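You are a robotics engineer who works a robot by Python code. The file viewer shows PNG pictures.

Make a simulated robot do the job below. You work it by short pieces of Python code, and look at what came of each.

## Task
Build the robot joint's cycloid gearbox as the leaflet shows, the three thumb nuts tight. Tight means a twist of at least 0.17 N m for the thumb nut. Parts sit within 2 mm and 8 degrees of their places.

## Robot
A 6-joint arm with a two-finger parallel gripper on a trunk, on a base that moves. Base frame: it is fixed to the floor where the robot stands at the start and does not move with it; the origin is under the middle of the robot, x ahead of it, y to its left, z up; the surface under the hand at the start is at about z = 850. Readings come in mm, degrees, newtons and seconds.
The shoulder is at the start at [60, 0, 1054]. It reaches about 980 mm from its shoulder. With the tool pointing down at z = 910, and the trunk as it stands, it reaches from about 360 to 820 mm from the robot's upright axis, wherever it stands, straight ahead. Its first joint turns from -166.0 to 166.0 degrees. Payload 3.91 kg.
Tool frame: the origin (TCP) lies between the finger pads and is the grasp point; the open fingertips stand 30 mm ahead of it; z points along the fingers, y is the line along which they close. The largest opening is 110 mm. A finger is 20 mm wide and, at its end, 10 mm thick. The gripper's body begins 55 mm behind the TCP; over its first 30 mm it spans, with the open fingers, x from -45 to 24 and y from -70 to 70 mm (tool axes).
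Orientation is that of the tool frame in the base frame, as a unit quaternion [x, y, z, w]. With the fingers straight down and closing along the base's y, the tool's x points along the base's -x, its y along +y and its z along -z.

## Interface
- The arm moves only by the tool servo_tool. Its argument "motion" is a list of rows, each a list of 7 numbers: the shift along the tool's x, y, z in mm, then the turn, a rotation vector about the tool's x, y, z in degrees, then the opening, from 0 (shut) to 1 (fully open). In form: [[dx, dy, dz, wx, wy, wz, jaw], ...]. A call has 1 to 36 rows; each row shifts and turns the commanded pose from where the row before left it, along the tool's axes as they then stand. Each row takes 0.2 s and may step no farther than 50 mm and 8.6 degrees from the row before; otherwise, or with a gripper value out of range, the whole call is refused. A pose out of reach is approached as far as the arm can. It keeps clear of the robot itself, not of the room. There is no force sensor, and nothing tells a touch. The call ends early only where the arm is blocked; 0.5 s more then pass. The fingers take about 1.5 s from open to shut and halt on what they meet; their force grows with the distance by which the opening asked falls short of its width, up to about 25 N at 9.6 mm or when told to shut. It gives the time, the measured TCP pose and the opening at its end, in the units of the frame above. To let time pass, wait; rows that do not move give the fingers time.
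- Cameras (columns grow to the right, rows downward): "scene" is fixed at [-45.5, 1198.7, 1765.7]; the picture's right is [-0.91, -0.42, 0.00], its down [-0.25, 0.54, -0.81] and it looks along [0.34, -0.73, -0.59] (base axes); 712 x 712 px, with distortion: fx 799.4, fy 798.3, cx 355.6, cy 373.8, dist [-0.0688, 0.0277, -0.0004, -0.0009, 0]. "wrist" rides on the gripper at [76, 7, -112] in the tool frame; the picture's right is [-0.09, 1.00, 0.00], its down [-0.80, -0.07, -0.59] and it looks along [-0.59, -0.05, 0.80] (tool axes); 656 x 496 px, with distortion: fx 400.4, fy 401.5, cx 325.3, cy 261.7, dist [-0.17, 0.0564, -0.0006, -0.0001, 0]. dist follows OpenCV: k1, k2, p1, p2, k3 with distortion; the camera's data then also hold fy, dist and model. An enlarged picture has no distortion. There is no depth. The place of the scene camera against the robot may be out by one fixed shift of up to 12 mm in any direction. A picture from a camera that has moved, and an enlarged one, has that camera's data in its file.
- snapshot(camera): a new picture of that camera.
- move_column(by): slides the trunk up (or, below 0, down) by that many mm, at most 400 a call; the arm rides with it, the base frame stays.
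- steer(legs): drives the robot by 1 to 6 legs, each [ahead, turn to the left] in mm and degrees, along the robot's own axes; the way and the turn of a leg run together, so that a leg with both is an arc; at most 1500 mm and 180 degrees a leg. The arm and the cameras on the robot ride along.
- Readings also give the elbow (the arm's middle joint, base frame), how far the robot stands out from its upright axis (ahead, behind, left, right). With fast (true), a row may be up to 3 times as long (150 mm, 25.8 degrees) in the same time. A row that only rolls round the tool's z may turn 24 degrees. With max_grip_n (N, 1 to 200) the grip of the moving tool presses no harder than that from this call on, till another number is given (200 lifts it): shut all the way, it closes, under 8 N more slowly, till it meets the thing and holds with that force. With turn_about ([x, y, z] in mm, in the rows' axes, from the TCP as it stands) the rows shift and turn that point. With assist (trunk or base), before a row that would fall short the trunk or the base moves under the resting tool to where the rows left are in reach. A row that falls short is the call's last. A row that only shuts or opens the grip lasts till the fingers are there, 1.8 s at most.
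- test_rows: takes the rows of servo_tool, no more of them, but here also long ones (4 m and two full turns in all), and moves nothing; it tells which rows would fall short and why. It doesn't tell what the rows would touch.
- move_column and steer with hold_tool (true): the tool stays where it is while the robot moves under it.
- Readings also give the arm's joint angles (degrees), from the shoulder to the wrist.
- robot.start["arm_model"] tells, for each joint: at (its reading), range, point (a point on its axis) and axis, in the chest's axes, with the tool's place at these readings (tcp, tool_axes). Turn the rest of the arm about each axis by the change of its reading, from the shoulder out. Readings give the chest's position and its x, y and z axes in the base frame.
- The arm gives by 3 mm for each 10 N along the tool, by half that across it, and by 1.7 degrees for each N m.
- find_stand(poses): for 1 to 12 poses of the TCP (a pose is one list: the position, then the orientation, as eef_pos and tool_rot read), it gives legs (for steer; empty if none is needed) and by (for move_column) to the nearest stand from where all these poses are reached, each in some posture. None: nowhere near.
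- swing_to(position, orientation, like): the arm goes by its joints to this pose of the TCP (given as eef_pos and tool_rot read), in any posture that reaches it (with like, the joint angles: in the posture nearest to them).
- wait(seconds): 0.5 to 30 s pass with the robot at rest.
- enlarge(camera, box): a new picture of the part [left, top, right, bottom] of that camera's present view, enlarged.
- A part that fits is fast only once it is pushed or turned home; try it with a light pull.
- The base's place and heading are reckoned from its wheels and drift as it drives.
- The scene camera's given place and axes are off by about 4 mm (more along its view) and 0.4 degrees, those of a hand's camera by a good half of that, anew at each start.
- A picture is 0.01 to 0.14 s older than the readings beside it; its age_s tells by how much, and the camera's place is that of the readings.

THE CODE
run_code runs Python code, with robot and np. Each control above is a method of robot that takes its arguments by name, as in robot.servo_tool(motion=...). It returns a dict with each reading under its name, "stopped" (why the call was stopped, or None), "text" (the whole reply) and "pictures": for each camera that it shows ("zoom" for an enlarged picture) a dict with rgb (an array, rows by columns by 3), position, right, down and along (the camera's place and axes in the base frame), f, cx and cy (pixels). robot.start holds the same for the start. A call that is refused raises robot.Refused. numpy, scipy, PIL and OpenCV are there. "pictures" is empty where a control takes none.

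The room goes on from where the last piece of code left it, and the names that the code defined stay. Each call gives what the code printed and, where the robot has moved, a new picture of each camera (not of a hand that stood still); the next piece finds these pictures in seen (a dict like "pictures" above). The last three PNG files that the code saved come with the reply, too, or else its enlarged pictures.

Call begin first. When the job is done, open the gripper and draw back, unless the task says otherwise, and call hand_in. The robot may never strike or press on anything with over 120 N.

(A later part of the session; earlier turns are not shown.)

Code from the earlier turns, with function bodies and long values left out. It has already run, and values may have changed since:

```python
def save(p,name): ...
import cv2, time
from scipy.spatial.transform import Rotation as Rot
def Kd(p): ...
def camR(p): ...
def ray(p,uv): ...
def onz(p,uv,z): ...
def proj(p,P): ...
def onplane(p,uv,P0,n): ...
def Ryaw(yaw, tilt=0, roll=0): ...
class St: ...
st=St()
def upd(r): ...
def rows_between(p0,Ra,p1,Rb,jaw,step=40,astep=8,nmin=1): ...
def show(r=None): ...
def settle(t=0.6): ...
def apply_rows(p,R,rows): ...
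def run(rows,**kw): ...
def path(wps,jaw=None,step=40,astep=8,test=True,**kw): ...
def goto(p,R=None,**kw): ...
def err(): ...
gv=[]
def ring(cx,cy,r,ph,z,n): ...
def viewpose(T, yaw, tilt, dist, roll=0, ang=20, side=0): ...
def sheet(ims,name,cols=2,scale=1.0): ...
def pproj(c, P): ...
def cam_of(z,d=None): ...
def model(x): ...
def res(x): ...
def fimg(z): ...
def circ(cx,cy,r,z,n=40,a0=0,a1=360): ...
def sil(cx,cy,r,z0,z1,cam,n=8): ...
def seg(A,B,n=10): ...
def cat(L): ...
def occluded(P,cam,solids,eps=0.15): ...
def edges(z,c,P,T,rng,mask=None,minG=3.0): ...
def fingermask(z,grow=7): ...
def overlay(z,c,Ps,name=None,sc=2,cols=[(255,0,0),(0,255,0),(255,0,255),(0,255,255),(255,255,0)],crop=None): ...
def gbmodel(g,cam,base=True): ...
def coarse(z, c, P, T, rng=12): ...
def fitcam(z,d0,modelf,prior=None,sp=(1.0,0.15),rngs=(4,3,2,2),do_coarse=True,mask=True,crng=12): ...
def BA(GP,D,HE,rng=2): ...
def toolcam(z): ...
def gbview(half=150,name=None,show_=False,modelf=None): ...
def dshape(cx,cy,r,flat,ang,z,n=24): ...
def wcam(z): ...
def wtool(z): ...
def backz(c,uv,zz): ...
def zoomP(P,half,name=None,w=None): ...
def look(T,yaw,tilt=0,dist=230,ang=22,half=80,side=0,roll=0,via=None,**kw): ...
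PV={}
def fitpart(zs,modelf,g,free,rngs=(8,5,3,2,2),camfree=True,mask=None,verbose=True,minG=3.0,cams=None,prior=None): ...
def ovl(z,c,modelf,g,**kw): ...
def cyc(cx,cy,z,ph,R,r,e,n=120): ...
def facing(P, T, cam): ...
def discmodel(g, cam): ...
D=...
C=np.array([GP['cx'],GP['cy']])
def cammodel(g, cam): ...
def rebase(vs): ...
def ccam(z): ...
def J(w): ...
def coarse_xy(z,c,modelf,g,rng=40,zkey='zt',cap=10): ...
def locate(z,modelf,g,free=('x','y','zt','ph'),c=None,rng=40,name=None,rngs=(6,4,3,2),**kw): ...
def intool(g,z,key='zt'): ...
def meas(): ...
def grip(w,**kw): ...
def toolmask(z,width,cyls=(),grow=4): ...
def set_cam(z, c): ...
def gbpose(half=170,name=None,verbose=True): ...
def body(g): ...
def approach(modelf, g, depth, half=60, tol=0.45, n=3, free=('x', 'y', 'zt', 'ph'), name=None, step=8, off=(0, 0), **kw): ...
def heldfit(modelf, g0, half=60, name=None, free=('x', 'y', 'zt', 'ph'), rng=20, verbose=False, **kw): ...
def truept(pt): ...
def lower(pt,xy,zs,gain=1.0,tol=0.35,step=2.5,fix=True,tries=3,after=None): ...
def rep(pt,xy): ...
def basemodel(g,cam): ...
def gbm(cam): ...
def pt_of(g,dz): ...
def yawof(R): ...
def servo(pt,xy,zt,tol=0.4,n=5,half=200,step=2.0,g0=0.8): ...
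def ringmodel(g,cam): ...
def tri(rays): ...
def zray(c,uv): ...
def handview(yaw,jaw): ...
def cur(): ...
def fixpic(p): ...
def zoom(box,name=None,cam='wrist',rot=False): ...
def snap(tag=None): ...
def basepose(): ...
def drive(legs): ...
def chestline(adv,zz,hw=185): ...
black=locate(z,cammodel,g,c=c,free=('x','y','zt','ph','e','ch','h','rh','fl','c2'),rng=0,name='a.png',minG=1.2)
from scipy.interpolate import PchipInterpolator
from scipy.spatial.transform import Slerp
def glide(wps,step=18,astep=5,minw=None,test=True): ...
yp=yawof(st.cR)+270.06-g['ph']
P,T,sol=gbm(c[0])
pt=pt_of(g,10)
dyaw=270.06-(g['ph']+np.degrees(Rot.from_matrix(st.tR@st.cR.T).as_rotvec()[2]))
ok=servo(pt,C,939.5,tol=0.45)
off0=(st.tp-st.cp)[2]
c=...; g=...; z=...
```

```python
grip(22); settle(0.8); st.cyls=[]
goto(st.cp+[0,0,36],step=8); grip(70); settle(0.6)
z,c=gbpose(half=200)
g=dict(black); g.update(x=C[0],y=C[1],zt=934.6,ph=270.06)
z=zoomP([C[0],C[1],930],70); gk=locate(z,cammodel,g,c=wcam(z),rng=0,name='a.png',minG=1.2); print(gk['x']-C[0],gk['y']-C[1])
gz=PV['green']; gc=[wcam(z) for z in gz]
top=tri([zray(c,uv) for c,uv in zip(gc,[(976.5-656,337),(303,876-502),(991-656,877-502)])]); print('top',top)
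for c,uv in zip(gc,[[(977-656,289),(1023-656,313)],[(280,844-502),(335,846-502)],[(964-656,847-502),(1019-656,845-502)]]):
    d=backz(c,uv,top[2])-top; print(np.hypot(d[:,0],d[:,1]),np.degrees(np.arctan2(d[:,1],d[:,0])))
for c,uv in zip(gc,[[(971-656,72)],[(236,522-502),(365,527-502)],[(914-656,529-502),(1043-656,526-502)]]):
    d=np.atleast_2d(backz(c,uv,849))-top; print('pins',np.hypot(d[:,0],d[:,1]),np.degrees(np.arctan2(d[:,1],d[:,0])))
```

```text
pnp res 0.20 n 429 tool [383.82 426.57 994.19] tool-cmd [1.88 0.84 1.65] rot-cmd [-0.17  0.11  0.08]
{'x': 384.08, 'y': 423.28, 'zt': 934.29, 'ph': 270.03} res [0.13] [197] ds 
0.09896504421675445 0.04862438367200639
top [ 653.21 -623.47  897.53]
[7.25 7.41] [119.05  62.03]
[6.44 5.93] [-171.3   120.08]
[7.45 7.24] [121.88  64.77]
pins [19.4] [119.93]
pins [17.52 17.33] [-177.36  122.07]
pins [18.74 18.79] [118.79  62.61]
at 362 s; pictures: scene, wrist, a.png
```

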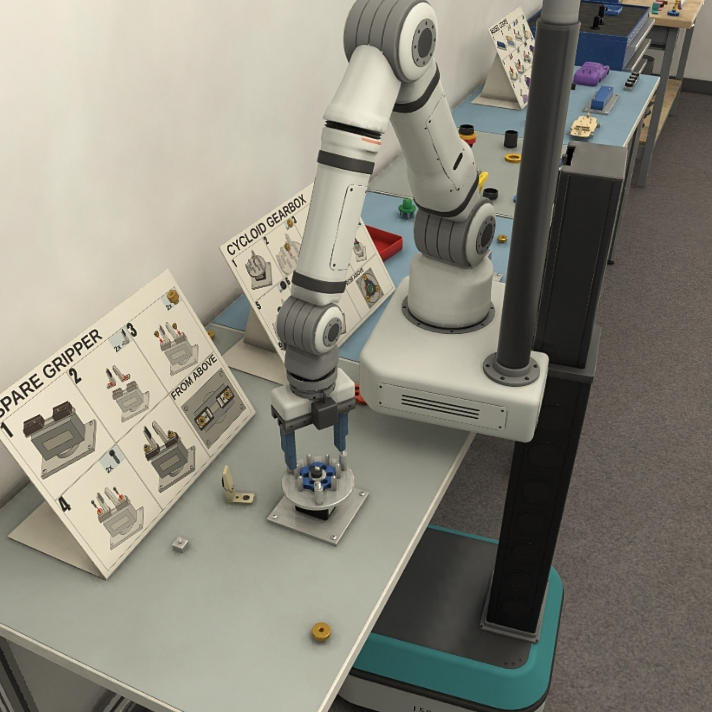

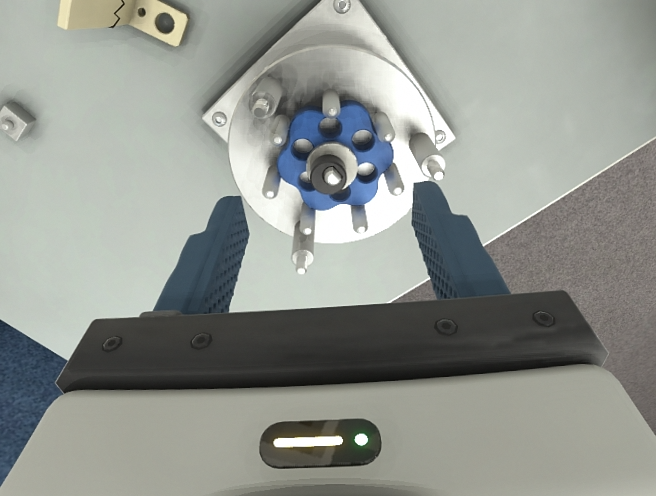

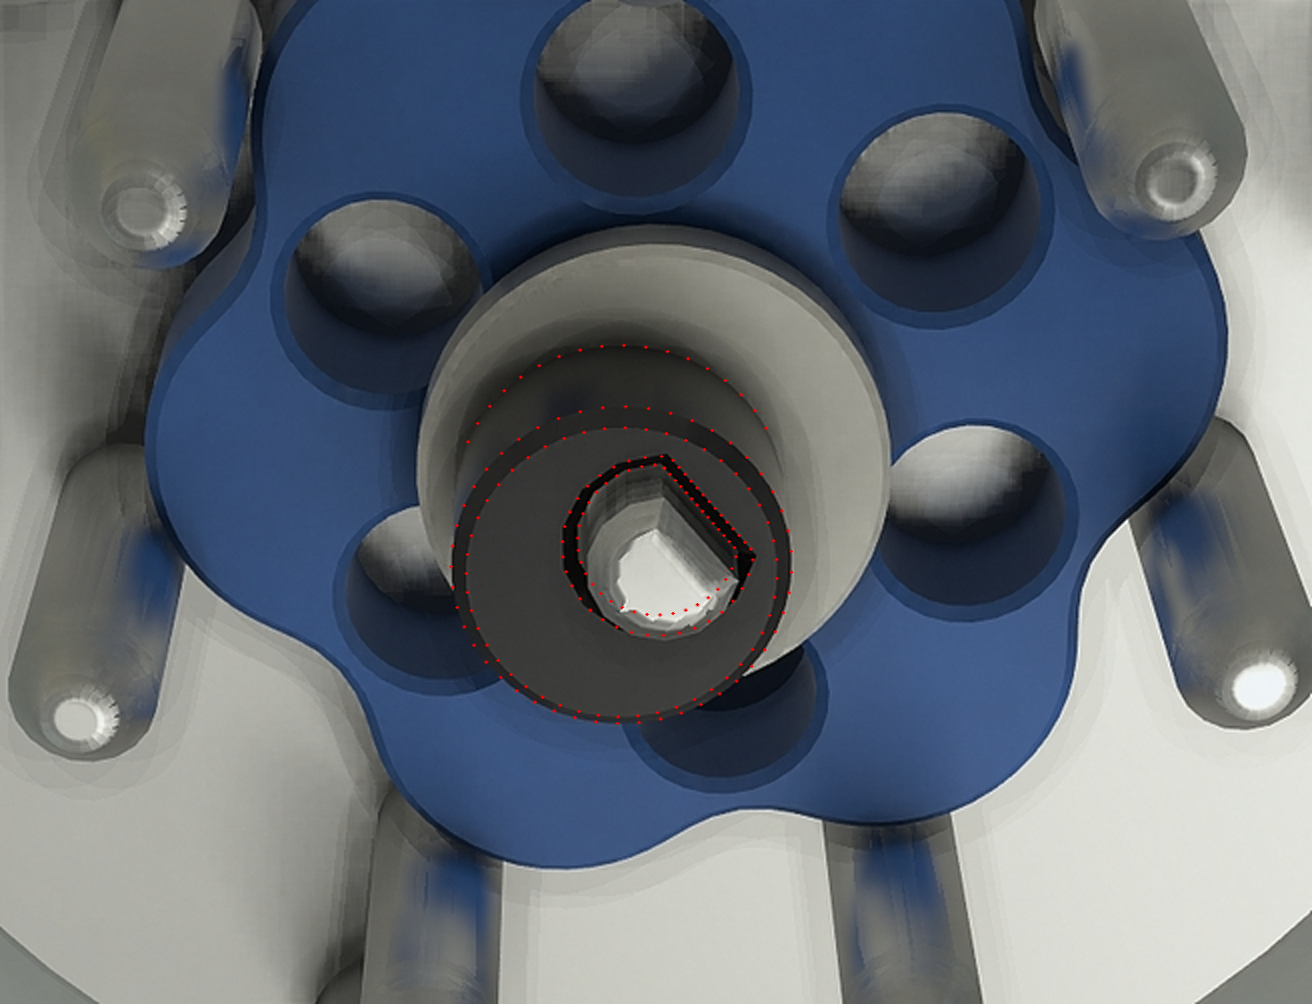

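```python
def greenmodel(g,cam):
    x,y,zt=g['x'],g['y'],g['zt']; L=[];V=[]; zf=zt-g['hh']; zb=zf-g['hf']
    sol=[(x,y,g['rh'],zf-0.5,zt-2),(x,y,g['rh']-1.5,zf,zt),(x,y,g['rf'],zb,zf-0.5)]
    for a,b,_ in ring(x,y,g['Rs'],g['ph'],0,6):
        o=circ(a,b,g['rs'],zt,16); L.append(o); V.append(np.ones(16,bool))
    o=sil(x,y,g['rh'],zf+2,zt-3,cam,12); L.append(o); V.append(np.ones(24,bool))
    o=circ(x,y,g['rh'],zf,48); L.append(o); V.append(facing(*o,cam)>0.1)
    o=circ(x,y,g['rf'],zf-0.5,80); L.append(o); V.append(np.abs(facing(*o,cam))>0.05)
    o=circ(x,y,g['rf'],zb+0.5,80); L.append(o); V.append(facing(*o,cam)>0.1)
    for a,b,_ in ring(x,y,g['Rp'],g['ph']+g['dph'],0,6):
        o=sil(a,b,g['rp'],zb-g['hp']+3,zb-2,cam,10); L.append(o); V.append(np.ones(20,bool))
    P,T=cat(L); V=np.concatenate(V)&~occluded(P,cam,sol,eps=0.25); return P,T,V
g0=dict(x=653.2,y=-623.5,zt=897.5,ph=1.5,Rs=7,rs=1.65,rh=11.5,hh=21,hf=5,rf=22,Rp=17.5,rp=2.5,hp=23,dph=0)
gs=[locate(z,greenmodel,g0,c=c,rng=14,rngs=(8,6,4),free=('x','y','ph','rh','hh','rf','hf','Rs')) for z,c in zip(gz,gc)]
sheet([ovl(z,c,greenmodel,g,sc=1) for z,c,g in zip(gz,gc,gs)],'a.png')
```

```text
{'x': 653.29, 'y': -623.09, 'ph': 1.47, 'rh': 11.97, 'hh': 22.02, 'rf': 23.44, 'hf': 0.99, 'Rs': 6.98} res [0.24] [249] ds 
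{'x': 653.83, 'y': -624.34, 'ph': 1.19, 'rh': 11.98, 'hh': 21.4, 'rf': 22.98, 'hf': 2.13, 'Rs': 6.98} res [0.41] [253] ds 
{'x': 652.95, 'y': -623.07, 'ph': 1.17, 'rh': 11.95, 'hh': 21.95, 'rf': 23.39, 'hf': 1.01, 'Rs': 6.97} res [0.28] [261] ds
at 362 s; pictures: a.png
```

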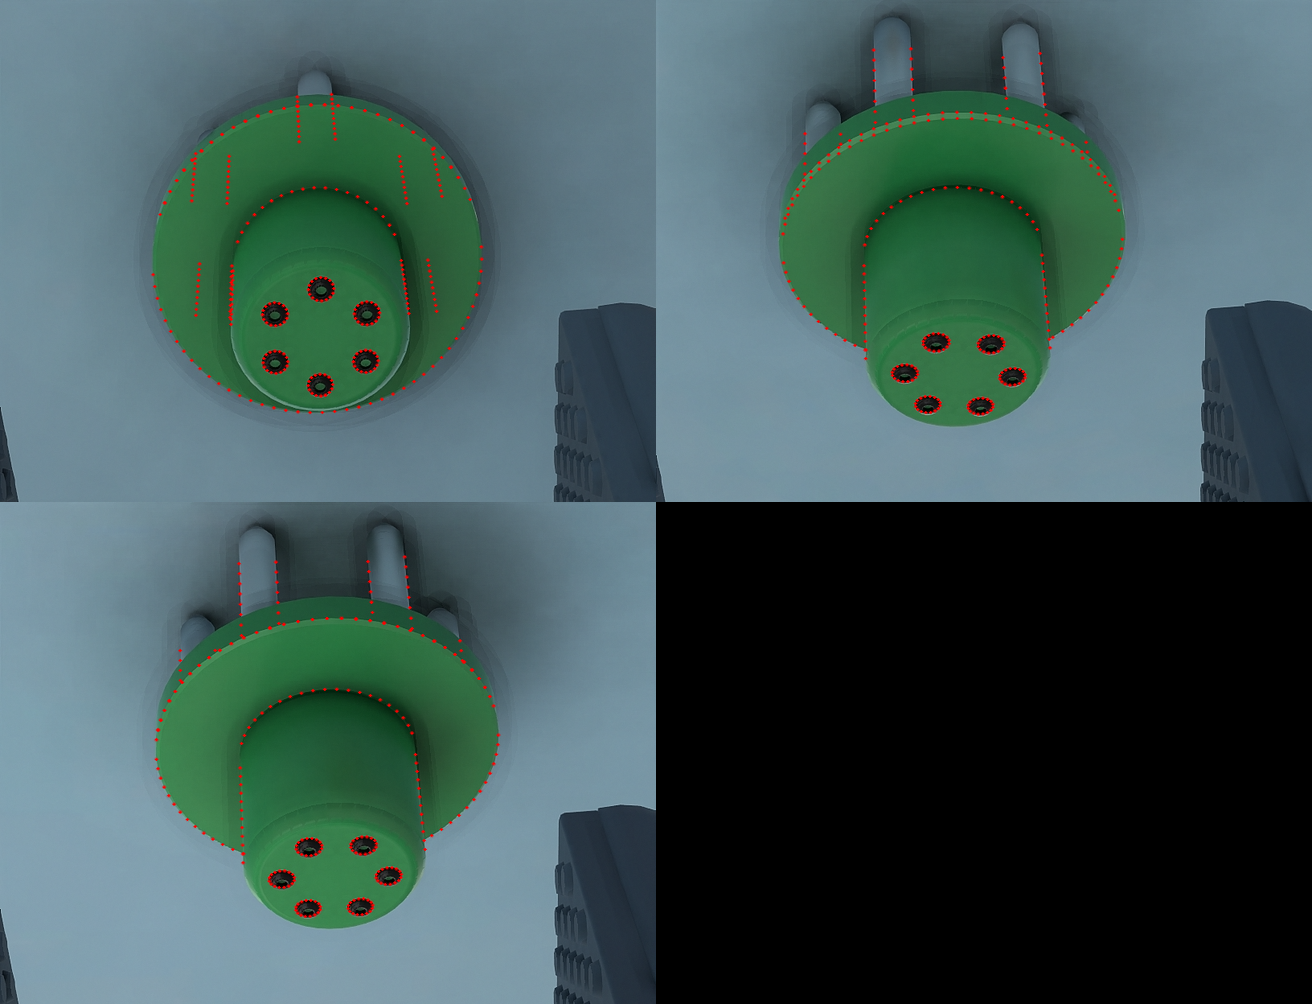

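```python
g0.update(rh=12,hh=22,rf=23.5,hf=5,ph=1.3,hp=22.5)
gs=[]
for z,c in zip(gz,gc):
    g=locate(z,greenmodel,g0,c=c,rng=14,rngs=(5,3,2)); g=locate(z,greenmodel,g,c=c,rng=0,rngs=(3,2,2),free=('x','y','zt','ph','hh','rf','hf','Rs','rs','Rp','rp','dph')); gs.append(g)
sheet([ovl(z,c,greenmodel,g,sc=1) for z,c,g in zip(gz,gc,gs)],'a.png')
green=dict(g0); green.update({k:float(np.mean([g[k] for g in gs[1:]])) for k in ('x','y','zt','ph','hh','rf','hf','Rs','rs','rp')})
goto([384,425,1040],step=20,jaw=J(44))
glide([([470,400,1130],Ryaw(120)),([600,250,1190],Ryaw(80)),([655,40,1195],Ryaw(30)),([630,-170,1195],Ryaw(-15)),([610,-420,1160],Ryaw(-50)),([green['x'],green['y'],1000],Ryaw(-58.7))],step=35,astep=8)
goto([green['x'],green['y'],940],step=15); settle(0.8); show()
snap(); z=zoomP(body(green)-[0,0,12],100); g=locate(z,greenmodel,green,name='b.png')
```

```text
{'x': 653.43, 'y': -623.29, 'zt': 896.94, 'ph': 1.16} res [0.22] [241] ds 
{'x': 653.41, 'y': -623.29, 'zt': 897.04, 'ph': 1.25, 'hh': 22.08, 'rf': 23.49, 'hf': 5.04, 'Rs': 7.0, 'rs': 1.73, 'Rp': 17.35, 'rp': 2.51, 'dph': -0.24} res [0.11] [240] ds 
{'x': 654.47, 'y': -624.59, 'zt': 896.87, 'ph': 1.2} res [0.22] [265] ds 
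{'x': 654.72, 'y': -624.69, 'zt': 896.68, 'ph': 1.25, 'hh': 22.09, 'rf': 23.52, 'hf': 5.03, 'Rs': 7.02, 'rs': 1.73, 'Rp': 17.54, 'rp': 2.49, 'dph': -0.08} res [0.11] [265] ds 
{'x': 653.02, 'y': -623.84, 'zt': 896.81, 'ph': 1.18} res [0.25] [264] ds 
{'x': 653.01, 'y': -623.77, 'zt': 896.93, 'ph': 1.21, 'hh': 22.07, 'rf': 23.47, 'hf': 5.01, 'Rs': 7.0, 'rs': 1.73, 'Rp': 17.54, 'rp': 2.48, 'dph': -0.05} res [0.17] [265] ds 
t 375.4 pos [ 655.1 -624.7  939.7] yaw -58.57 z [0.002, -0.001, -1.0] w 44.3 J [69.8, 72.2, 0.0, 43.0, 0.1, 64.8, -4.5] stopped None
{'x': 654.42, 'y': -622.28, 'zt': 897.99, 'ph': 1.09} res [0.14] [235] ds
at 375 s; pictures: scene, wrist, a.png, b.png
```

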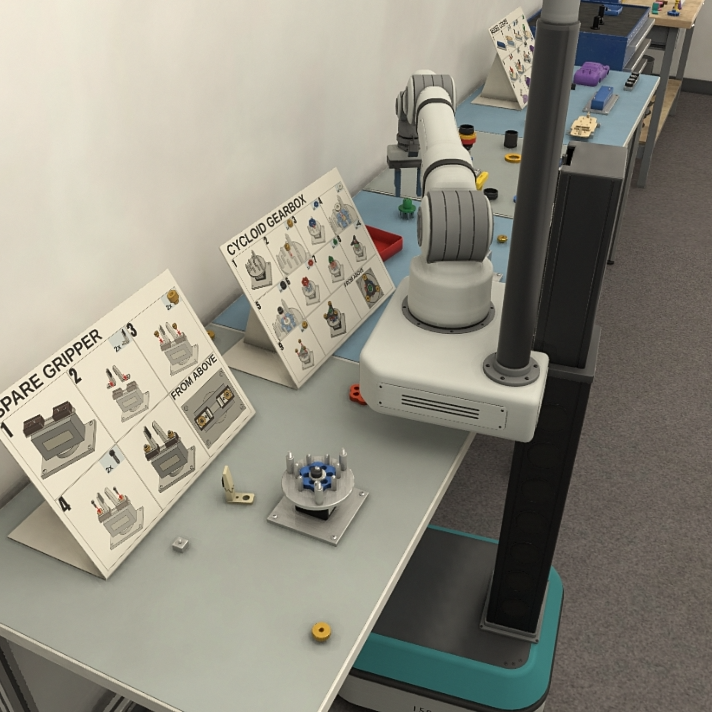

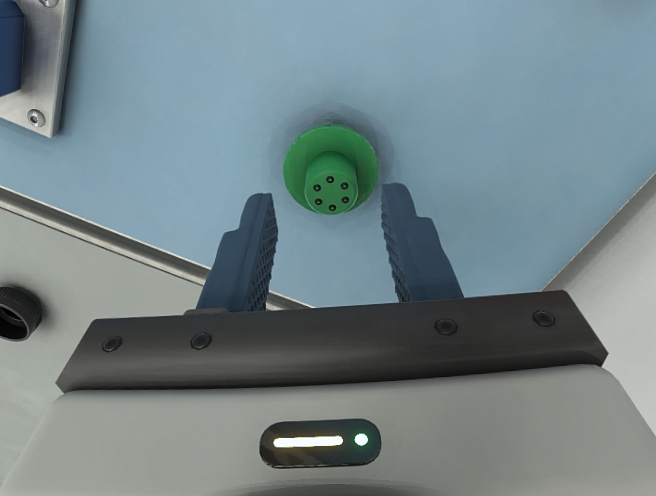

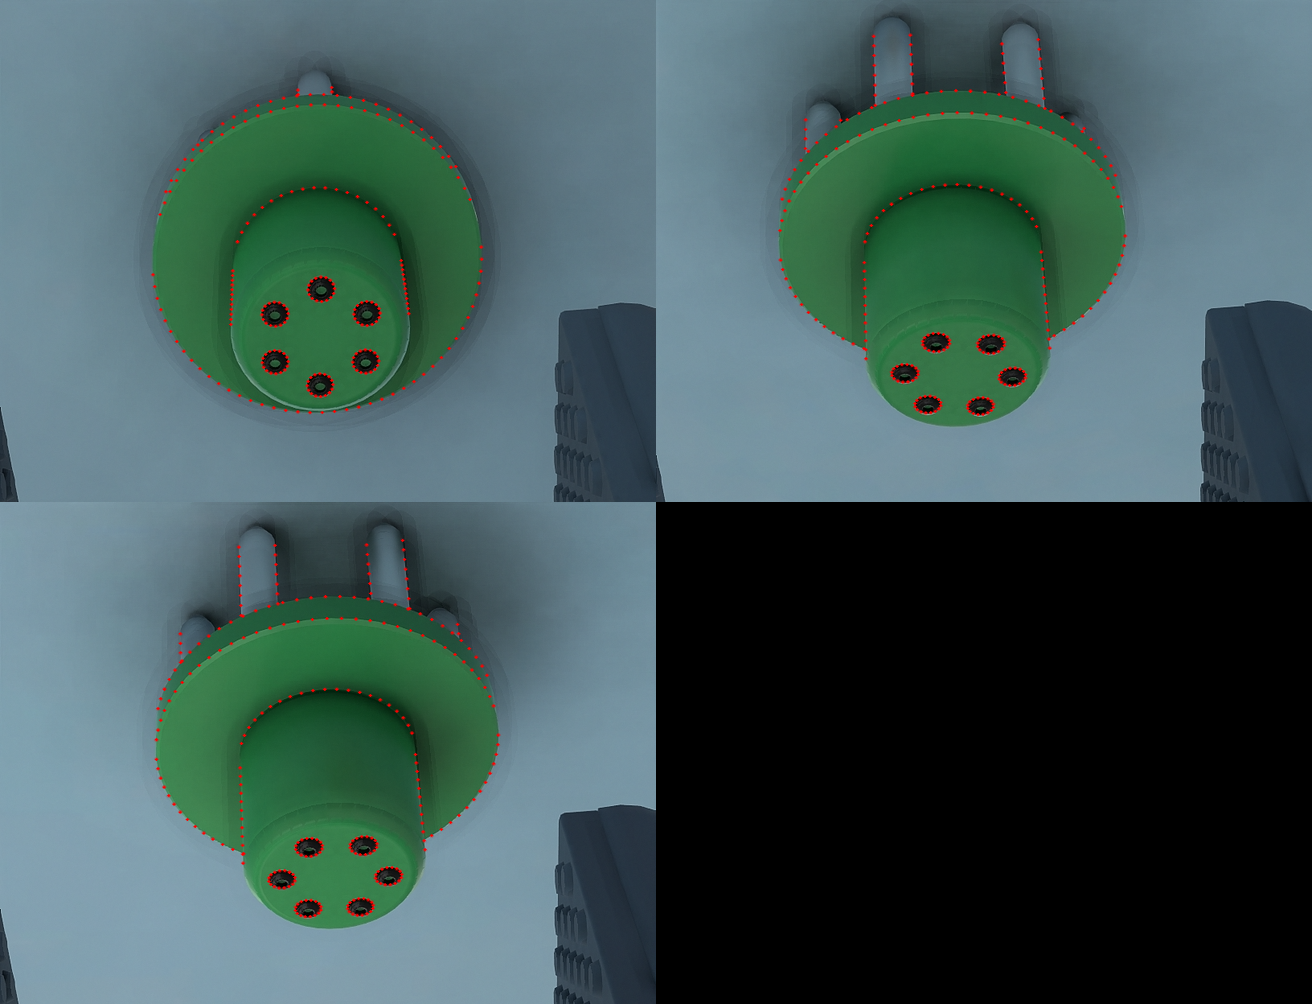

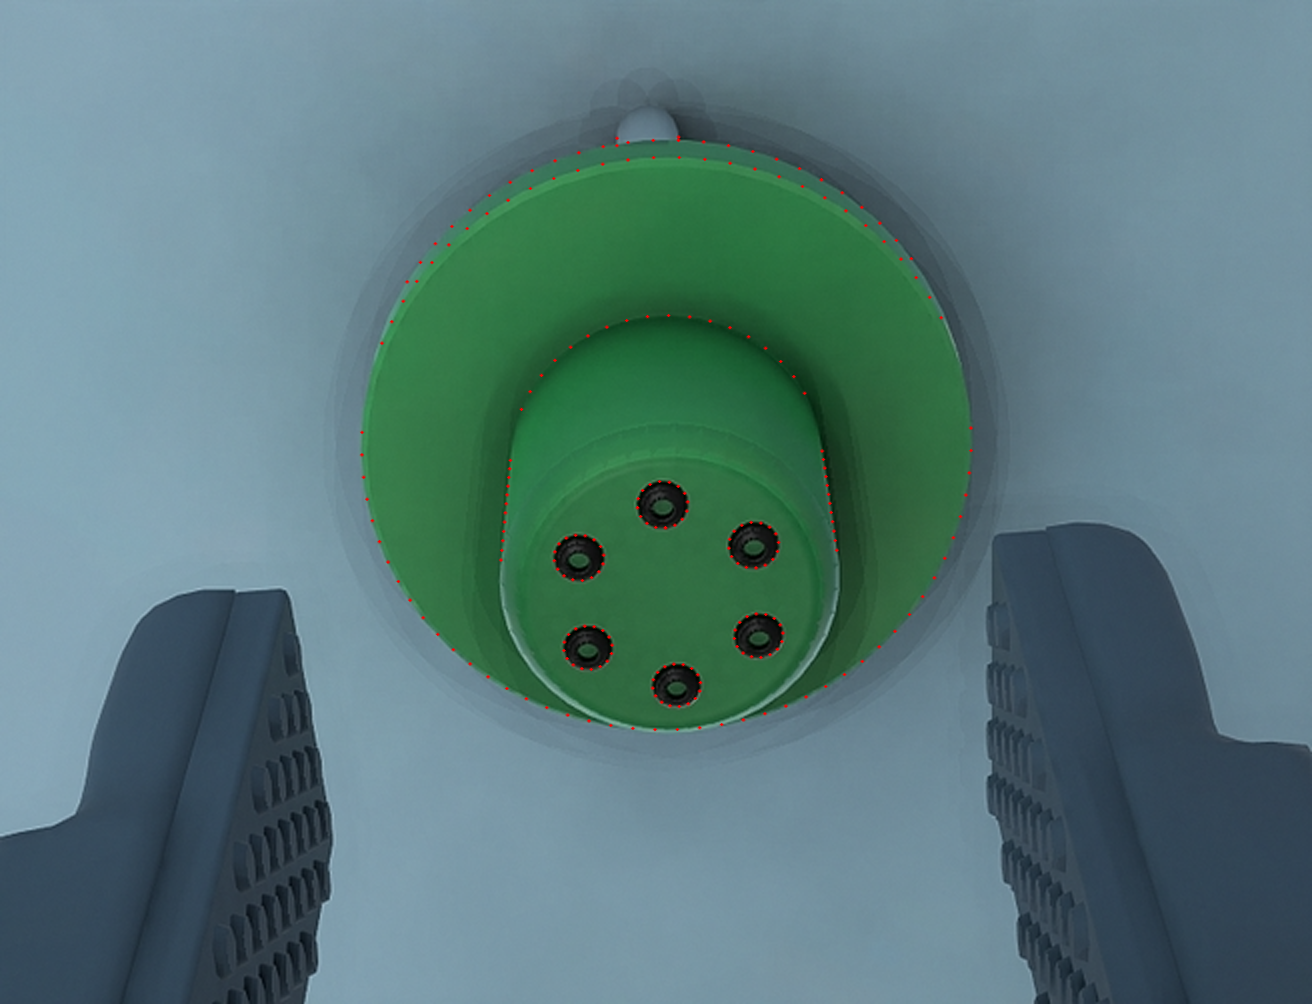

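```python
g,z=approach(greenmodel,g,12.5,half=110,tol=0.7,step=6,n=2)
grip(0); settle(0.8); g['pose']=(st.cp.copy(),st.cR.copy()); g=heldfit(greenmodel,g,half=110); zpick=st.r['eef_pos'][2]; print(zpick,st.cp)
goto(st.cp+[0,0,15],step=4); settle(0.8); g=heldfit(greenmodel,g,half=110,name='a.png'); assert st.r['width']>20
glide([([645,-595,990],Ryaw(-58)),([605,-400,1210],Ryaw(-50))],minw=20)
glide([([630,-150,1215],Ryaw(-15)),([655,40,1215],Ryaw(20)),([600,260,1210],Ryaw(50))],minw=20)
glide([([480,480,1120],Ryaw(60)),([400,590,1000],Ryaw(60))],minw=20); goto([400,590,930],step=12); settle(0.8); g=heldfit(greenmodel,g,half=110); show()
```

```text
{'x': 652.52, 'y': -622.01, 'zt': 897.98, 'ph': 1.13} res [0.15] [227] ds 
 off by [ 1.21 -1.48  0.01]
{'x': 653.21, 'y': -622.68, 'zt': 898.12, 'ph': 1.14} res [0.16] [231] ds 
 off by [-0.93  0.25 -0.14]
held: in tool [-0.89 -0.14 12.24] moved [ 0.04 -0.39 -0.12] turned -0.25 w 22.5
910.8 [ 652.52 -622.01  910.48]
held: in tool [-0.9  -0.14 12.23] moved [-0.01  0.   -0.01] turned 0.06 w 22.5
held: in tool [-0.9  -0.12 12.24] moved [-0.01  0.02  0.01] turned 0.10 w 22.5
t 406.9 pos [402.1 591.5 931. ] yaw 59.75 z [-0.005, -0.003, -1.0] w 22.5 J [-74.3, 48.0, 0.0, 98.1, 0.5, 34.0, 21.0] stopped None
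at 407 s; pictures: scene, wrist, a.png
```

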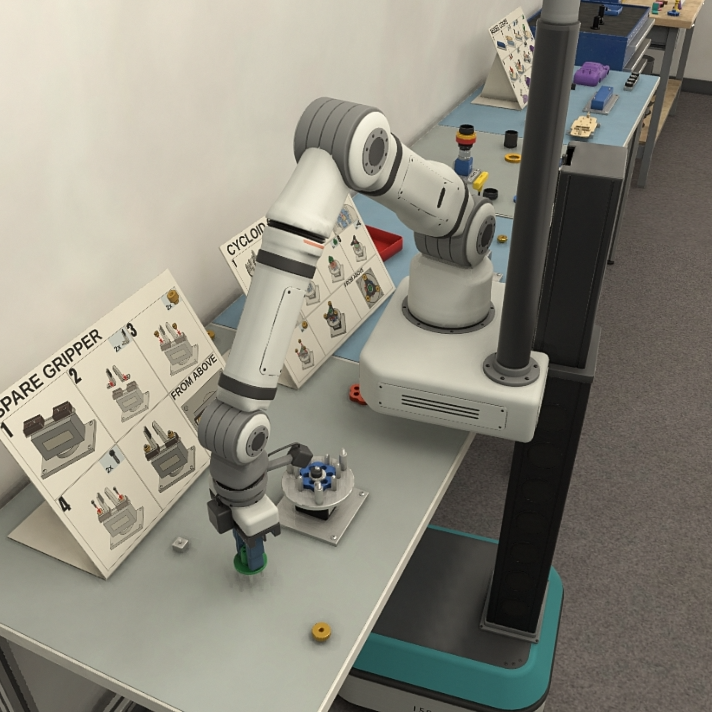

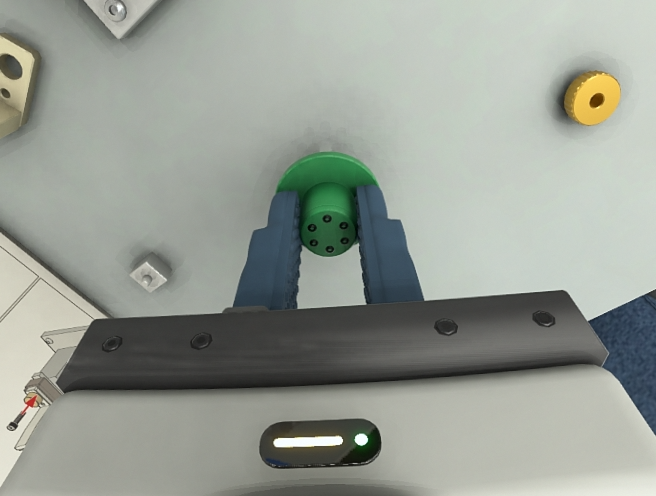

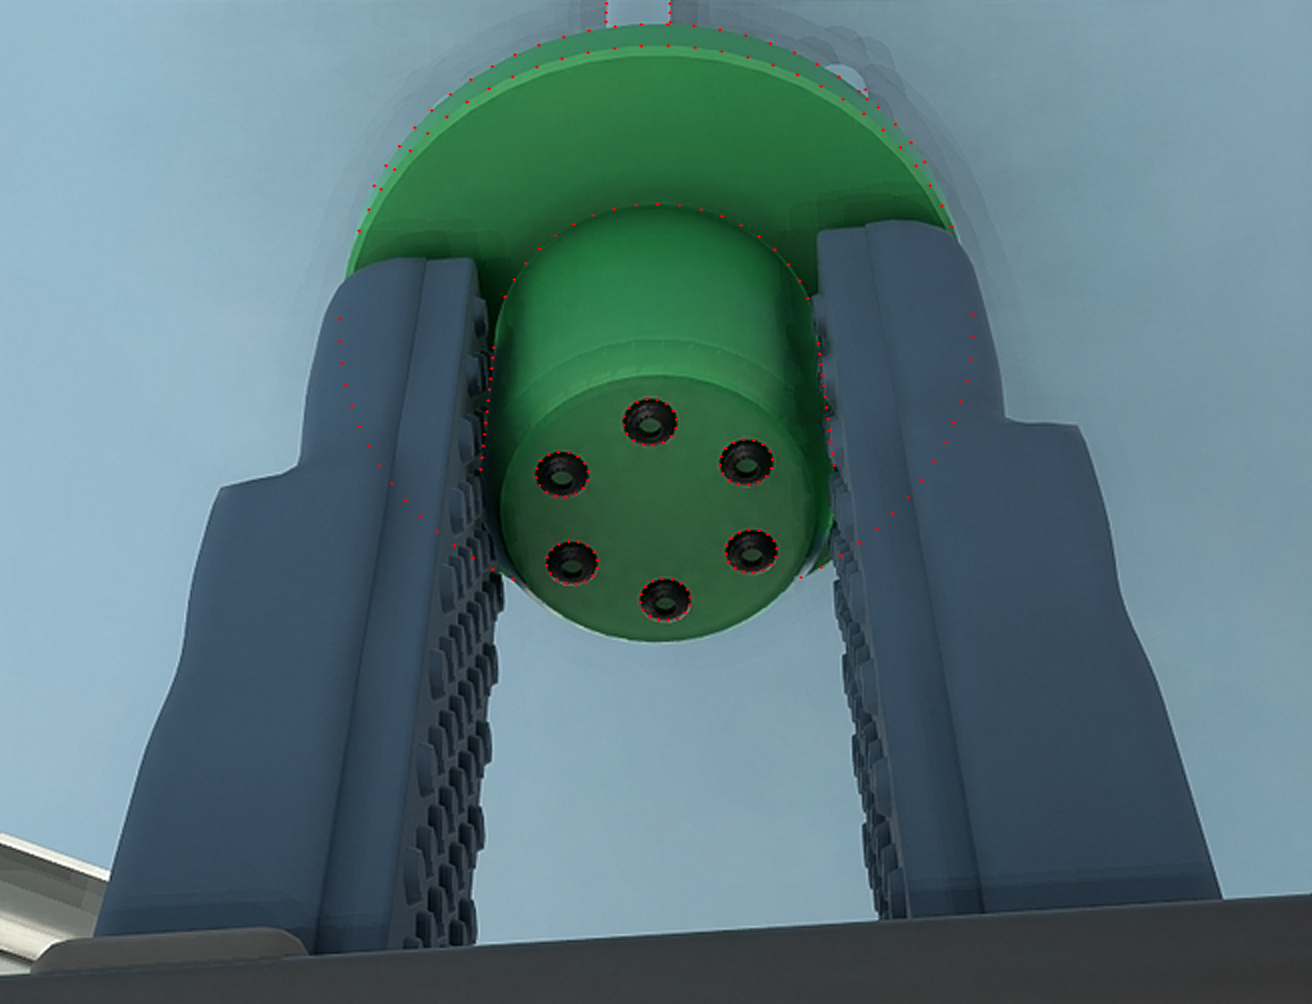

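```python
goto([400,590,912],step=5); goto([400,590,908.3],step=1.2); settle(0.6); show(); g=heldfit(greenmodel,g,half=110)
grip(44); settle(0.6); goto([400,590,950],step=10); settle(0.6)
snap(); z=zoomP(body(g)-[0,0,12],100); gpark=locate(z,greenmodel,g,c=wcam(z))
goto([400,590,985],step=20)
T=[272,632,858]
PV['nut']=[look(T,90,0,240,26,45,step=25,jaw=J(60))]
PV['nut'].append(look(T,60,-20,230,26,45,step=25))
sheet(PV['nut'],'a.png')
```

```text
t 409.8 pos [402.5 590.4 909.2] yaw 59.75 z [-0.005, -0.003, -1.0] w 22.5 J [-74.4, 50.3, 0.0, 97.8, 0.5, 32.0, 21.0] stopped None
held: in tool [-0.9  -0.12 12.24] moved [-0.   -0.   -0.01] turned -0.02 w 22.5
{'x': 402.66, 'y': 589.83, 'zt': 896.94, 'ph': 119.5} res [0.14] [234] ds
at 419 s; pictures: scene, wrist, a.png
```

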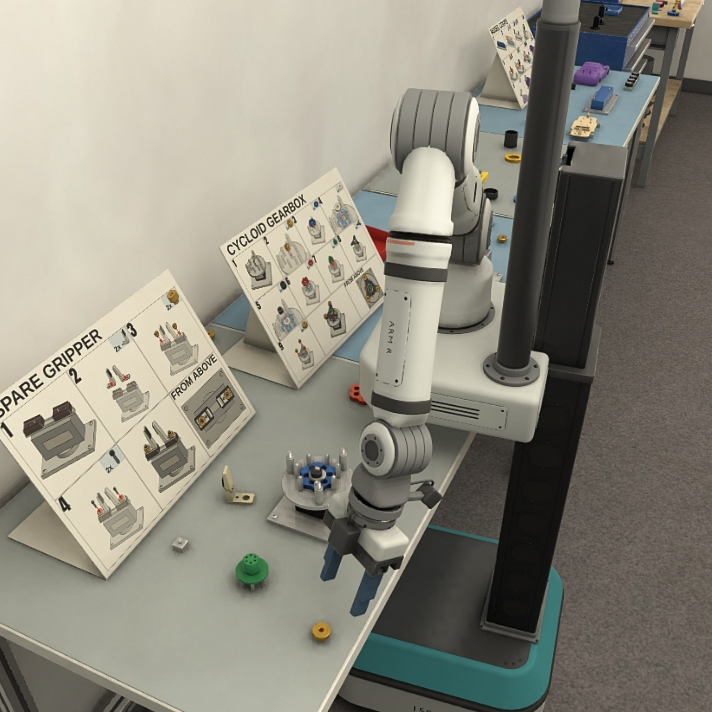

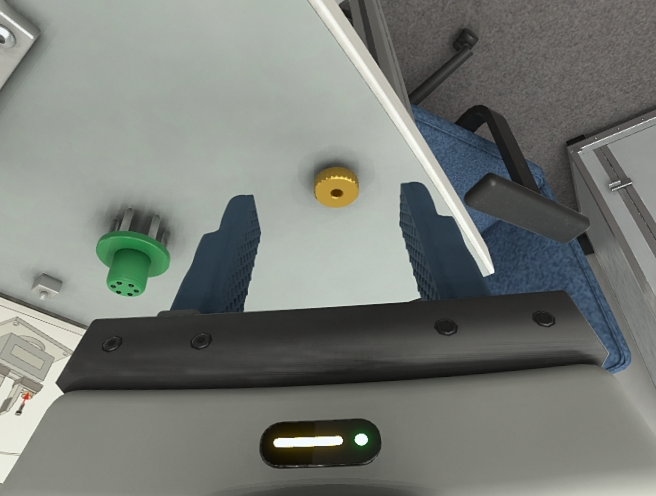

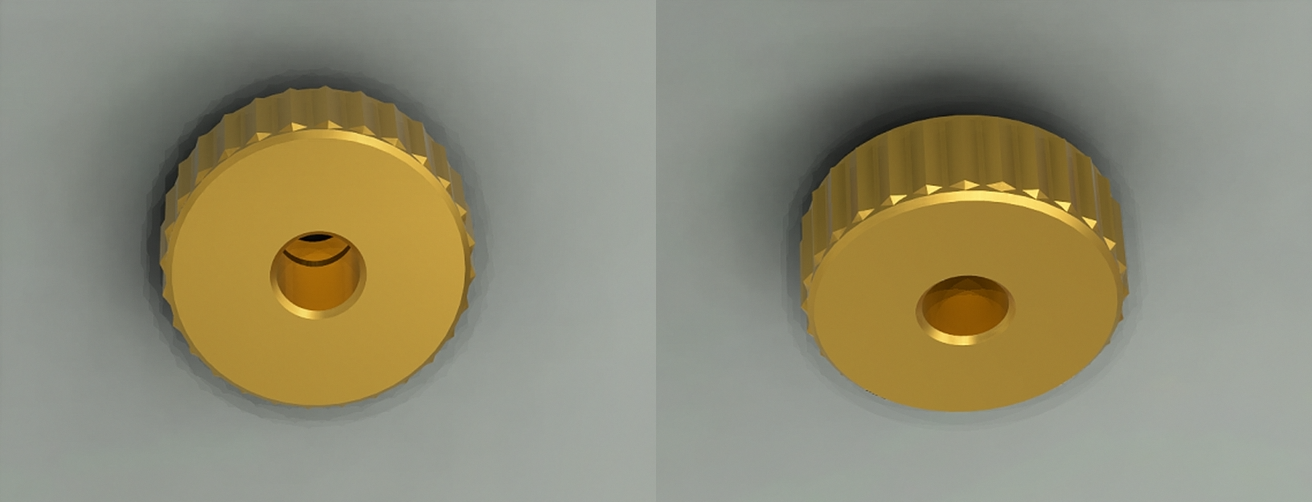

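```python
nz=PV['nut']; nc=[wcam(z) for z in nz]
top=tri([zray(c,uv) for c,uv in zip(nc,[(318,275),(965.5-656,310)])]); print(top)
def nutmodel(g,cam):
    L=[];V=[]
    o=circ(g['x'],g['y'],g['r'],g['zt'],64); L.append(o); V.append(np.ones(64,bool))
    o=circ(g['x'],g['y'],g['rh']+g['c2'],g['zt'],40); L.append(o); V.append(np.ones(40,bool))
    o=circ(g['x'],g['y'],g['rh'],g['zt']-g['c2'],40); L.append(o); V.append(facing(*o,cam)<0.25)
    P,T=cat(L); return P,T,np.concatenate(V)
c=nc[0]; print(np.linalg.norm(np.subtract(*backz(c,[(172,272),(464,262)],top[2])))/2,np.linalg.norm(np.subtract(*backz(c,[(270,276),(367,273)],top[2])))/2,np.linalg.norm(np.subtract(*backz(c,[(160,266),(476,246)],top[2]-2)))/2)
g0=dict(x=top[0],y=top[1],zt=top[2],ph=0,r=11.8,rh=3.3,c2=0.6)
gs=[]
for z,c in zip(nz,nc):
    g=locate(z,nutmodel,g0,c=c,rng=14,rngs=(8,5,3),free=('x','y','r','rh','c2')); gs.append(g)
ims=[]
for z,c,g in zip(nz,nc,gs):
    ims.append(overlay(z,c,[nutmodel(g,c[0])[0]]+[circ(g['x'],g['y'],13,g['zt']-h,60)[0] for h in (9,12)],sc=1))
sheet(ims,'a.png'); zoom([291,601,351,661],'b.png',cam='scene')
```

```text
[272.86 630.39 864.55]
11.586946603013503 3.8554057480773403 12.641311764444337
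{'x': 272.86, 'y': 630.43, 'r': 11.65, 'rh': 3.35, 'c2': 0.5} res [0.07] [126] ds 
{'x': 272.91, 'y': 630.39, 'r': 11.65, 'rh': 3.34, 'c2': 0.5} res [0.11] [114] ds
at 419 s; pictures: a.png, b.png
```

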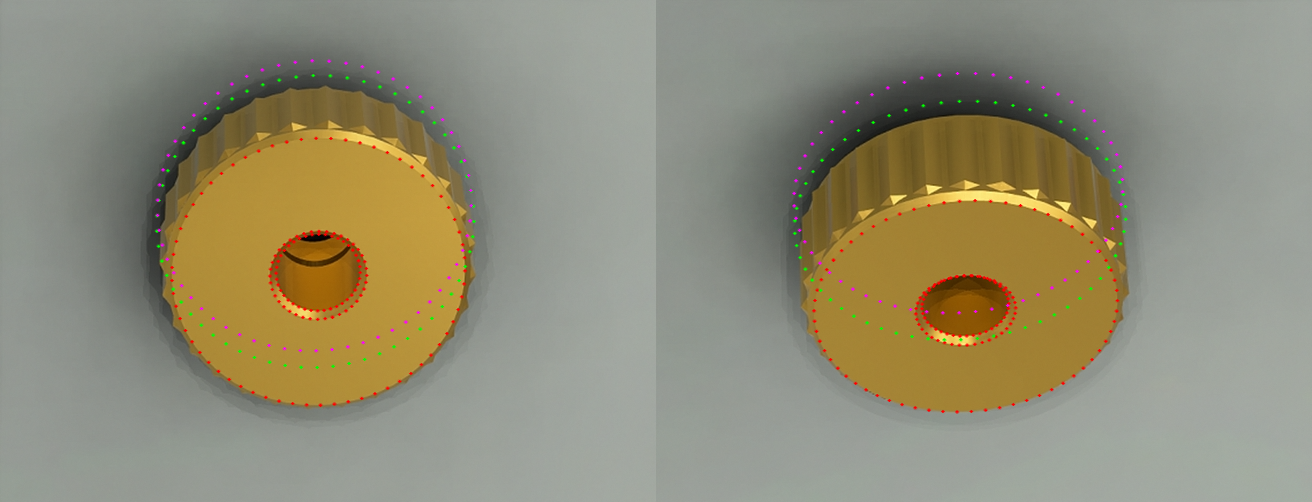

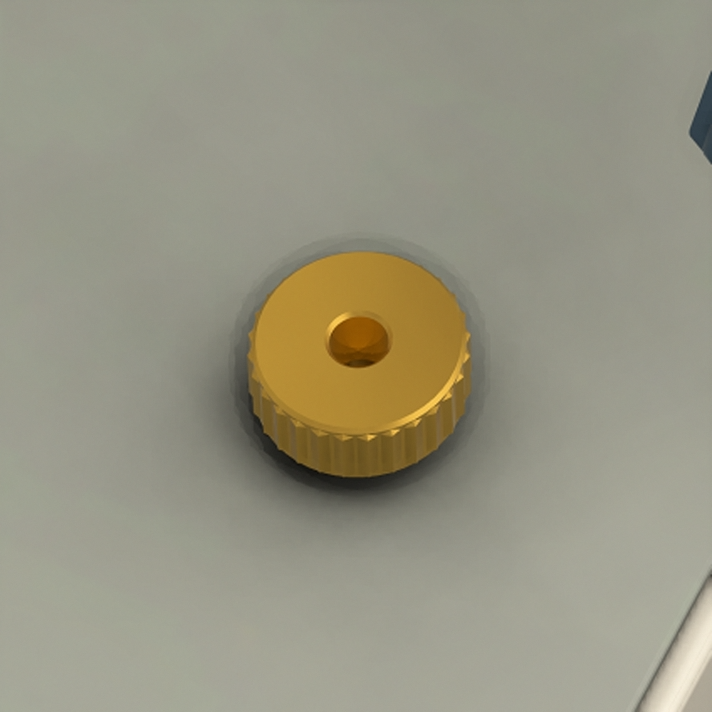

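```python
nut=dict(gs[0]); us=[];uc=[]
for (w,z),d in zip(gv,D):
    c=cam_of(z,d); ww=dict(w); ww['position']=c[0]; ww['right'],ww['down'],ww['along']=c[1].T
    u,v=proj(ww,[272.9,630.4,863])
    if 30<u<630 and 20<v<275:
        K,dd=Kd(w); q=c[1].T@(np.array([272.9,630.4,863])-c[0]); f=1200.; K2=np.array([[f,0,100-f*q[0]/q[2]],[0,f,100-f*q[1]/q[2]],[0,0,1]])
        m1,m2=cv2.initUndistortRectifyMap(K,dd,None,K2,(200,200),cv2.CV_32FC1)
        im=cv2.remap(w['rgb'],m1,m2,cv2.INTER_CUBIC)
        I=im.astype(int); yel=((I[...,0]-I[...,2])>50).mean()
        if yel>0.05: us.append(dict(rgb=im)); uc.append((c[0],c[1],f,K2[0,2],K2[1,2]))
def nutfar(g,cam):
    o=circ(g['x'],g['y'],g['r']+0.45,g['zt']-0.45,64); o2=circ(g['x'],g['y'],g['rh']+0.25,g['zt']-0.25,32); o3=circ(g['x'],g['y'],g['rk'],g['zt']-g['hk'],64)
    P,T=cat([o,o2,o3]); return P,T,np.r_[facing(*o,cam)<-0.3,np.ones(32,bool),facing(*o3,cam)>0.2]
g=dict(nut,rk=12.4,hk=7.7)
g,_=fitpart(us,nutfar,g,['x','y','zt','r','hk'],rngs=(8,5,4,3),camfree=False,cams=uc)
sheet([ovl(z,c,nutfar,g,sc=1) for z,c in zip(us,uc)],'a.png',cols=5)
```

```text
{'x': 272.54, 'y': 631.85, 'zt': 862.14, 'r': 11.74, 'hk': 8.3} res [0.43 0.44 0.41 0.44 0.47 0.47 0.74 0.65 0.48] [81, 82, 82, 76, 81, 72, 78, 83, 82] ds
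at 419 s; pictures: a.png
```

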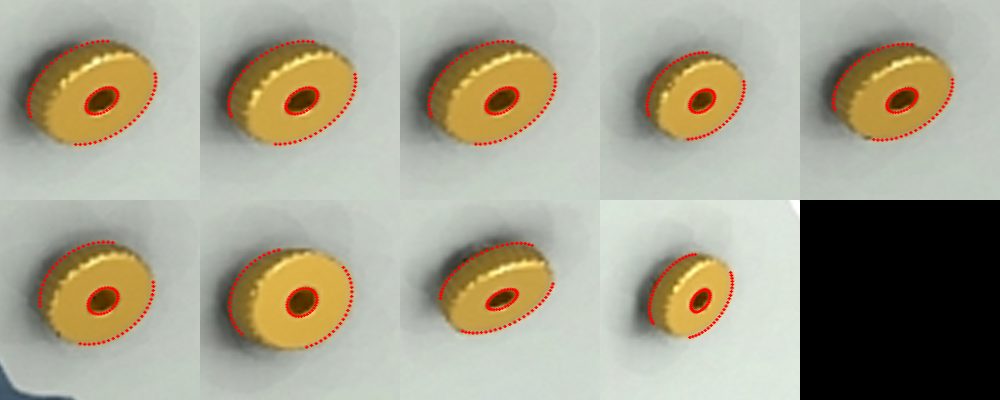

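```python
nut.update(r=11.77,rh=3.38,zt=862.1,x=272.5,y=631.9)
def quad(A,B,C_,D_,sp=5):
    A,B,C_,D_=[np.array(p,float) for p in (A,B,C_,D_)]
    u=np.linspace(0,1,int(np.linalg.norm(B-A)/sp)+2)[:,None,None]; v=np.linspace(0,1,int(max(np.linalg.norm(D_-A),np.linalg.norm(C_-B))/sp)+2)[None,:,None]
    return ((A*(1-u)+B*u)*(1-v)+(D_*(1-u)+C_*u)*v).reshape(-1,3)
OBS={'leaf1':quad((580,168,850),(567,-100,850),(696,-105,1115),(709,162,1115)),
     'strut':quad((640,82,850),(735,76,850),(690,79,1075),(689,79,1075)),
     'leaf2':quad((598,252,850),(598,450,850),(747,450,1115),(747,252,1115))}
WALL=850.
BOX={'body':((-24,24),(-60,60),(-102,-46)),'motor':((-45,-24),(-19,19),(-97,-55)),'cam':((68,106),(-12,22),(-146,-102)),'stalk':((30,80),(-4,14),(-145,-116)),'fingers':((-11,11),(-36,36),(-50,32))}
def boxd(Q,b):
    lo=np.array([a[0] for a in b]);hi=np.array([a[1] for a in b]); return np.linalg.norm(np.maximum(np.maximum(lo-Q,Q-hi),0),axis=1)
def segd(Q,A,B):
    t=np.clip((Q-A)@(B-A)/((B-A)@(B-A)),0,1); return np.linalg.norm(Q-A-t[:,None]*(B-A),axis=1)
def shoulder():
    return st.dM@(np.array(st.r['chest position'])+np.array(st.r['chest axes'][0])*60)+st.dt
def clear(p,R,S=None):
    S=shoulder() if S is None else S; out={}
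    Wr=p-205*R[:,2]; h=Wr-S; rho=np.hypot(h[0],h[1]); u=np.array([h[0],h[1],0])/rho; d=np.linalg.norm(h)
    a=np.arccos(np.clip((d*d+372**2-402**2)/(2*d*372),-1,1))+np.arctan2(-h[2],rho)+np.radians(5.8)
    fd=-u*np.cos(a)+np.array([0,0,np.sin(a)]); ax=np.cross(fd,R[:,2]); ax/=np.linalg.norm(ax)
    caps={'fore':(Wr+40*fd,Wr+330*fd,40),'flange':(p-125*R[:,2],Wr,39)}
    for on,Q in OBS.items():
        q=(Q-p)@R
        for n,b in BOX.items(): out[n+'-'+on]=boxd(q,b).min()
        for n,(A,B,r) in caps.items(): out[n+'-'+on]=segd(Q,A,B).min()-r
        t=(Q-Wr)@ax; rr=np.linalg.norm(Q-Wr-t[:,None]*ax,axis=1); out['wrist-'+on]=np.hypot(np.maximum(np.abs(t)-48,0),np.maximum(rr-40,0)).min()
    for n,b in BOX.items(): out[n+'-wall']=WALL-max((p+R@np.array([x,y,z_]))[0] for x in b[0] for y in b[1] for z_ in b[2])
    out['wrist-wall']=WALL-(Wr[0]+48*abs(ax[0])+40*np.sqrt(1-ax[0]**2)); out['flange-wall']=WALL-(p-110*R[:,2])[0]-39
    return dict(sorted(out.items(),key=lambda kv:kv[1]))
def top3(o): return [(k,round(float(v),1)) for k,v in list(o.items())[:4]]
NC=np.array([807.4,92.4,862.1]); res_=[]
for yaw in range(-50,1,10):
    for tilt in (0,3,6,9,12,15,20):
        for off in (0,4):
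            R=Ryaw(yaw,-tilt); p=NC-[0,0,4]-R@np.array([-off,0,23]); o=clear(p,R); res_.append((list(o.values())[0],yaw,tilt,off,top3(o)))
for r_ in sorted(res_,reverse=True)[:14]: print(r_[1:])
```

```text
(-10, 9, 4, [('fore-leaf1', 11.2), ('motor-wall', 11.4), ('wrist-leaf1', 14.3), ('cam-leaf1', 16.6)])
(-20, 9, 4, [('motor-wall', 9.5), ('fore-leaf1', 12.3), ('wrist-leaf1', 13.5), ('body-wall', 13.7)])
(-10, 9, 0, [('motor-wall', 7.5), ('fore-leaf1', 14.6), ('wrist-leaf1', 18.2), ('cam-strut', 19.3)])
(-10, 6, 4, [('motor-wall', 7.2), ('wrist-wall', 18.6), ('cam-strut', 19.4), ('body-wall', 19.7)])
(-20, 9, 0, [('motor-wall', 5.8), ('body-wall', 9.9), ('fore-leaf1', 15.7), ('wrist-wall', 16.6)])
(-20, 6, 4, [('motor-wall', 5.4), ('body-wall', 10.2), ('wrist-wall', 14.8), ('flange-wall', 20.4)])
(-30, 9, 4, [('body-wall', 4.8), ('motor-wall', 8.6), ('fore-leaf1', 14.4), ('wrist-leaf1', 14.8)])
(-30, 12, 0, [('body-wall', 4.7), ('wrist-leaf1', 6.6), ('fore-leaf1', 8.2), ('motor-wall', 9.0)])
(-20, 12, 0, [('wrist-leaf1', 3.8), ('fore-leaf1', 5.6), ('motor-wall', 10.0), ('body-wall', 13.5)])
(-30, 12, 4, [('wrist-leaf1', 3.6), ('fore-leaf1', 5.0), ('body-wall', 8.1), ('motor-wall', 12.4)])
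(-10, 6, 0, [('motor-wall', 3.3), ('wrist-wall', 15.1), ('body-wall', 15.8), ('flange-wall', 17.3)])
(-10, 12, 0, [('wrist-leaf1', 3.0), ('fore-leaf1', 4.2), ('motor-wall', 11.9), ('cam-leaf1', 16.1)])
(-10, 3, 4, [('motor-wall', 3.0), ('wrist-wall', 10.7), ('flange-wall', 14.4), ('body-wall', 16.1)])
(-20, 6, 0, [('motor-wall', 1.7), ('body-wall', 6.4), ('wrist-wall', 11.5), ('flange-wall', 16.7)])
at 419 s; pictures: none, as the robot has not moved
```

```python
RC=Ryaw(-12,-8); pC=NC-[0,0,4]-RC@np.array([-4,0,23]); print(pC)
wp=[np.array([780,185,1200.]),np.array([786,185,1000.]),np.array([792,180,930.]),np.array([795,150,908.]),pC+[-3,0,24],pC]
for a,b_ in zip(wp[:-1],wp[1:]):
    for t in np.linspace(0,1,5)[1:]: print((a+(b_-a)*t).round(),top3(clear(a+(b_-a)*t,RC)))
goto([272,600,1060],Ryaw(60),step=30,jaw=J(44))
glide([([480,450,1150],Ryaw(30)),([660,250,1220],Ryaw(0)),(wp[0],RC)],step=30,astep=7); settle(0.8); show(); print(err())
w=snap(); z=zoomP(NC,200,'a.png')
```

```text
[800.39  93.89 880.32]
[ 782.  185. 1150.] [('motor-wall', 28.4), ('body-wall', 39.0), ('wrist-wall', 40.9), ('flange-wall', 44.5)]
[ 783.  185. 1100.] [('motor-wall', 26.9), ('body-leaf2', 33.2), ('body-wall', 37.5), ('wrist-wall', 38.8)]
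[ 784.  185. 1050.] [('body-leaf2', 17.1), ('motor-wall', 25.4), ('body-leaf1', 31.5), ('body-wall', 36.0)]
[ 786.  185. 1000.] [('body-leaf2', 20.8), ('motor-wall', 23.9), ('flange-leaf1', 27.2), ('cam-leaf1', 28.1)]
[788. 184. 982.] [('motor-wall', 22.4), ('flange-leaf1', 26.1), ('cam-leaf1', 27.3), ('flange-leaf2', 29.0)]
[789. 182. 965.] [('motor-wall', 20.9), ('wrist-leaf2', 21.8), ('flange-leaf1', 25.0), ('cam-leaf1', 26.5)]
[790. 181. 948.] [('wrist-leaf2', 18.9), ('motor-wall', 19.4), ('flange-leaf1', 23.8), ('cam-leaf1', 26.3)]
[792. 180. 930.] [('motor-wall', 17.9), ('wrist-leaf2', 18.8), ('wrist-leaf1', 21.9), ('flange-leaf1', 22.7)]
[793. 172. 924.] [('motor-wall', 17.2), ('wrist-leaf1', 17.5), ('cam-leaf1', 20.3), ('flange-leaf1', 20.3)]
[794. 165. 919.] [('cam-leaf1', 13.6), ('wrist-leaf1', 13.6), ('motor-wall', 16.4), ('flange-leaf1', 18.7)]
[794. 158. 914.] [('cam-leaf1', 7.0), ('wrist-leaf1', 10.5), ('motor-wall', 15.7), ('flange-leaf1', 18.4)]
[795. 150. 908.] [('cam-leaf1', 0.6), ('wrist-leaf1', 8.2), ('motor-wall', 14.9), ('fore-leaf1', 16.3)]
[796. 136. 907.] [('cam-leaf1', 1.7), ('wrist-leaf1', 3.8), ('motor-wall', 14.4), ('fore-leaf1', 16.9)]
[796. 122. 906.] [('cam-leaf1', 2.9), ('wrist-leaf1', 4.1), ('motor-wall', 13.8), ('fore-leaf1', 17.6)]
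[797. 108. 905.] [('cam-leaf1', 4.2), ('wrist-leaf1', 6.2), ('motor-wall', 13.2), ('fore-leaf1', 18.4)]
[797.  94. 904.] [('cam-leaf1', 5.5), ('wrist-leaf1', 8.6), ('motor-wall', 12.6), ('fore-leaf1', 19.1)]
[798.  94. 898.] [('cam-leaf1', 8.5), ('wrist-leaf1', 10.5), ('motor-wall', 11.8), ('fore-leaf1', 17.3)]
[799.  94. 892.] [('motor-wall', 11.1), ('cam-leaf1', 11.7), ('wrist-leaf1', 13.0), ('fore-leaf1', 16.1)]
[800.  94. 886.] [('motor-wall', 10.3), ('cam-leaf1', 14.9), ('fore-leaf1', 15.4), ('wrist-leaf1', 16.0)]
[800.  94. 880.] [('motor-wall', 9.6), ('fore-leaf1', 14.8), ('cam-leaf1', 18.2), ('wrist-leaf1', 19.0)]
t 426.8 pos [ 783.4  185.5 1199.6] yaw -11.96 z [0.14, -0.027, -0.99] w 43.7 J [-12.5, 13.3, 0.0, 108.0, -5.2, 51.9, 34.2] stopped None
(array([ 3.4,  0.5, -0.4]), array([ 0.13, -0.2 ,  0.04]))
at 427 s; pictures: scene, wrist, a.png
```

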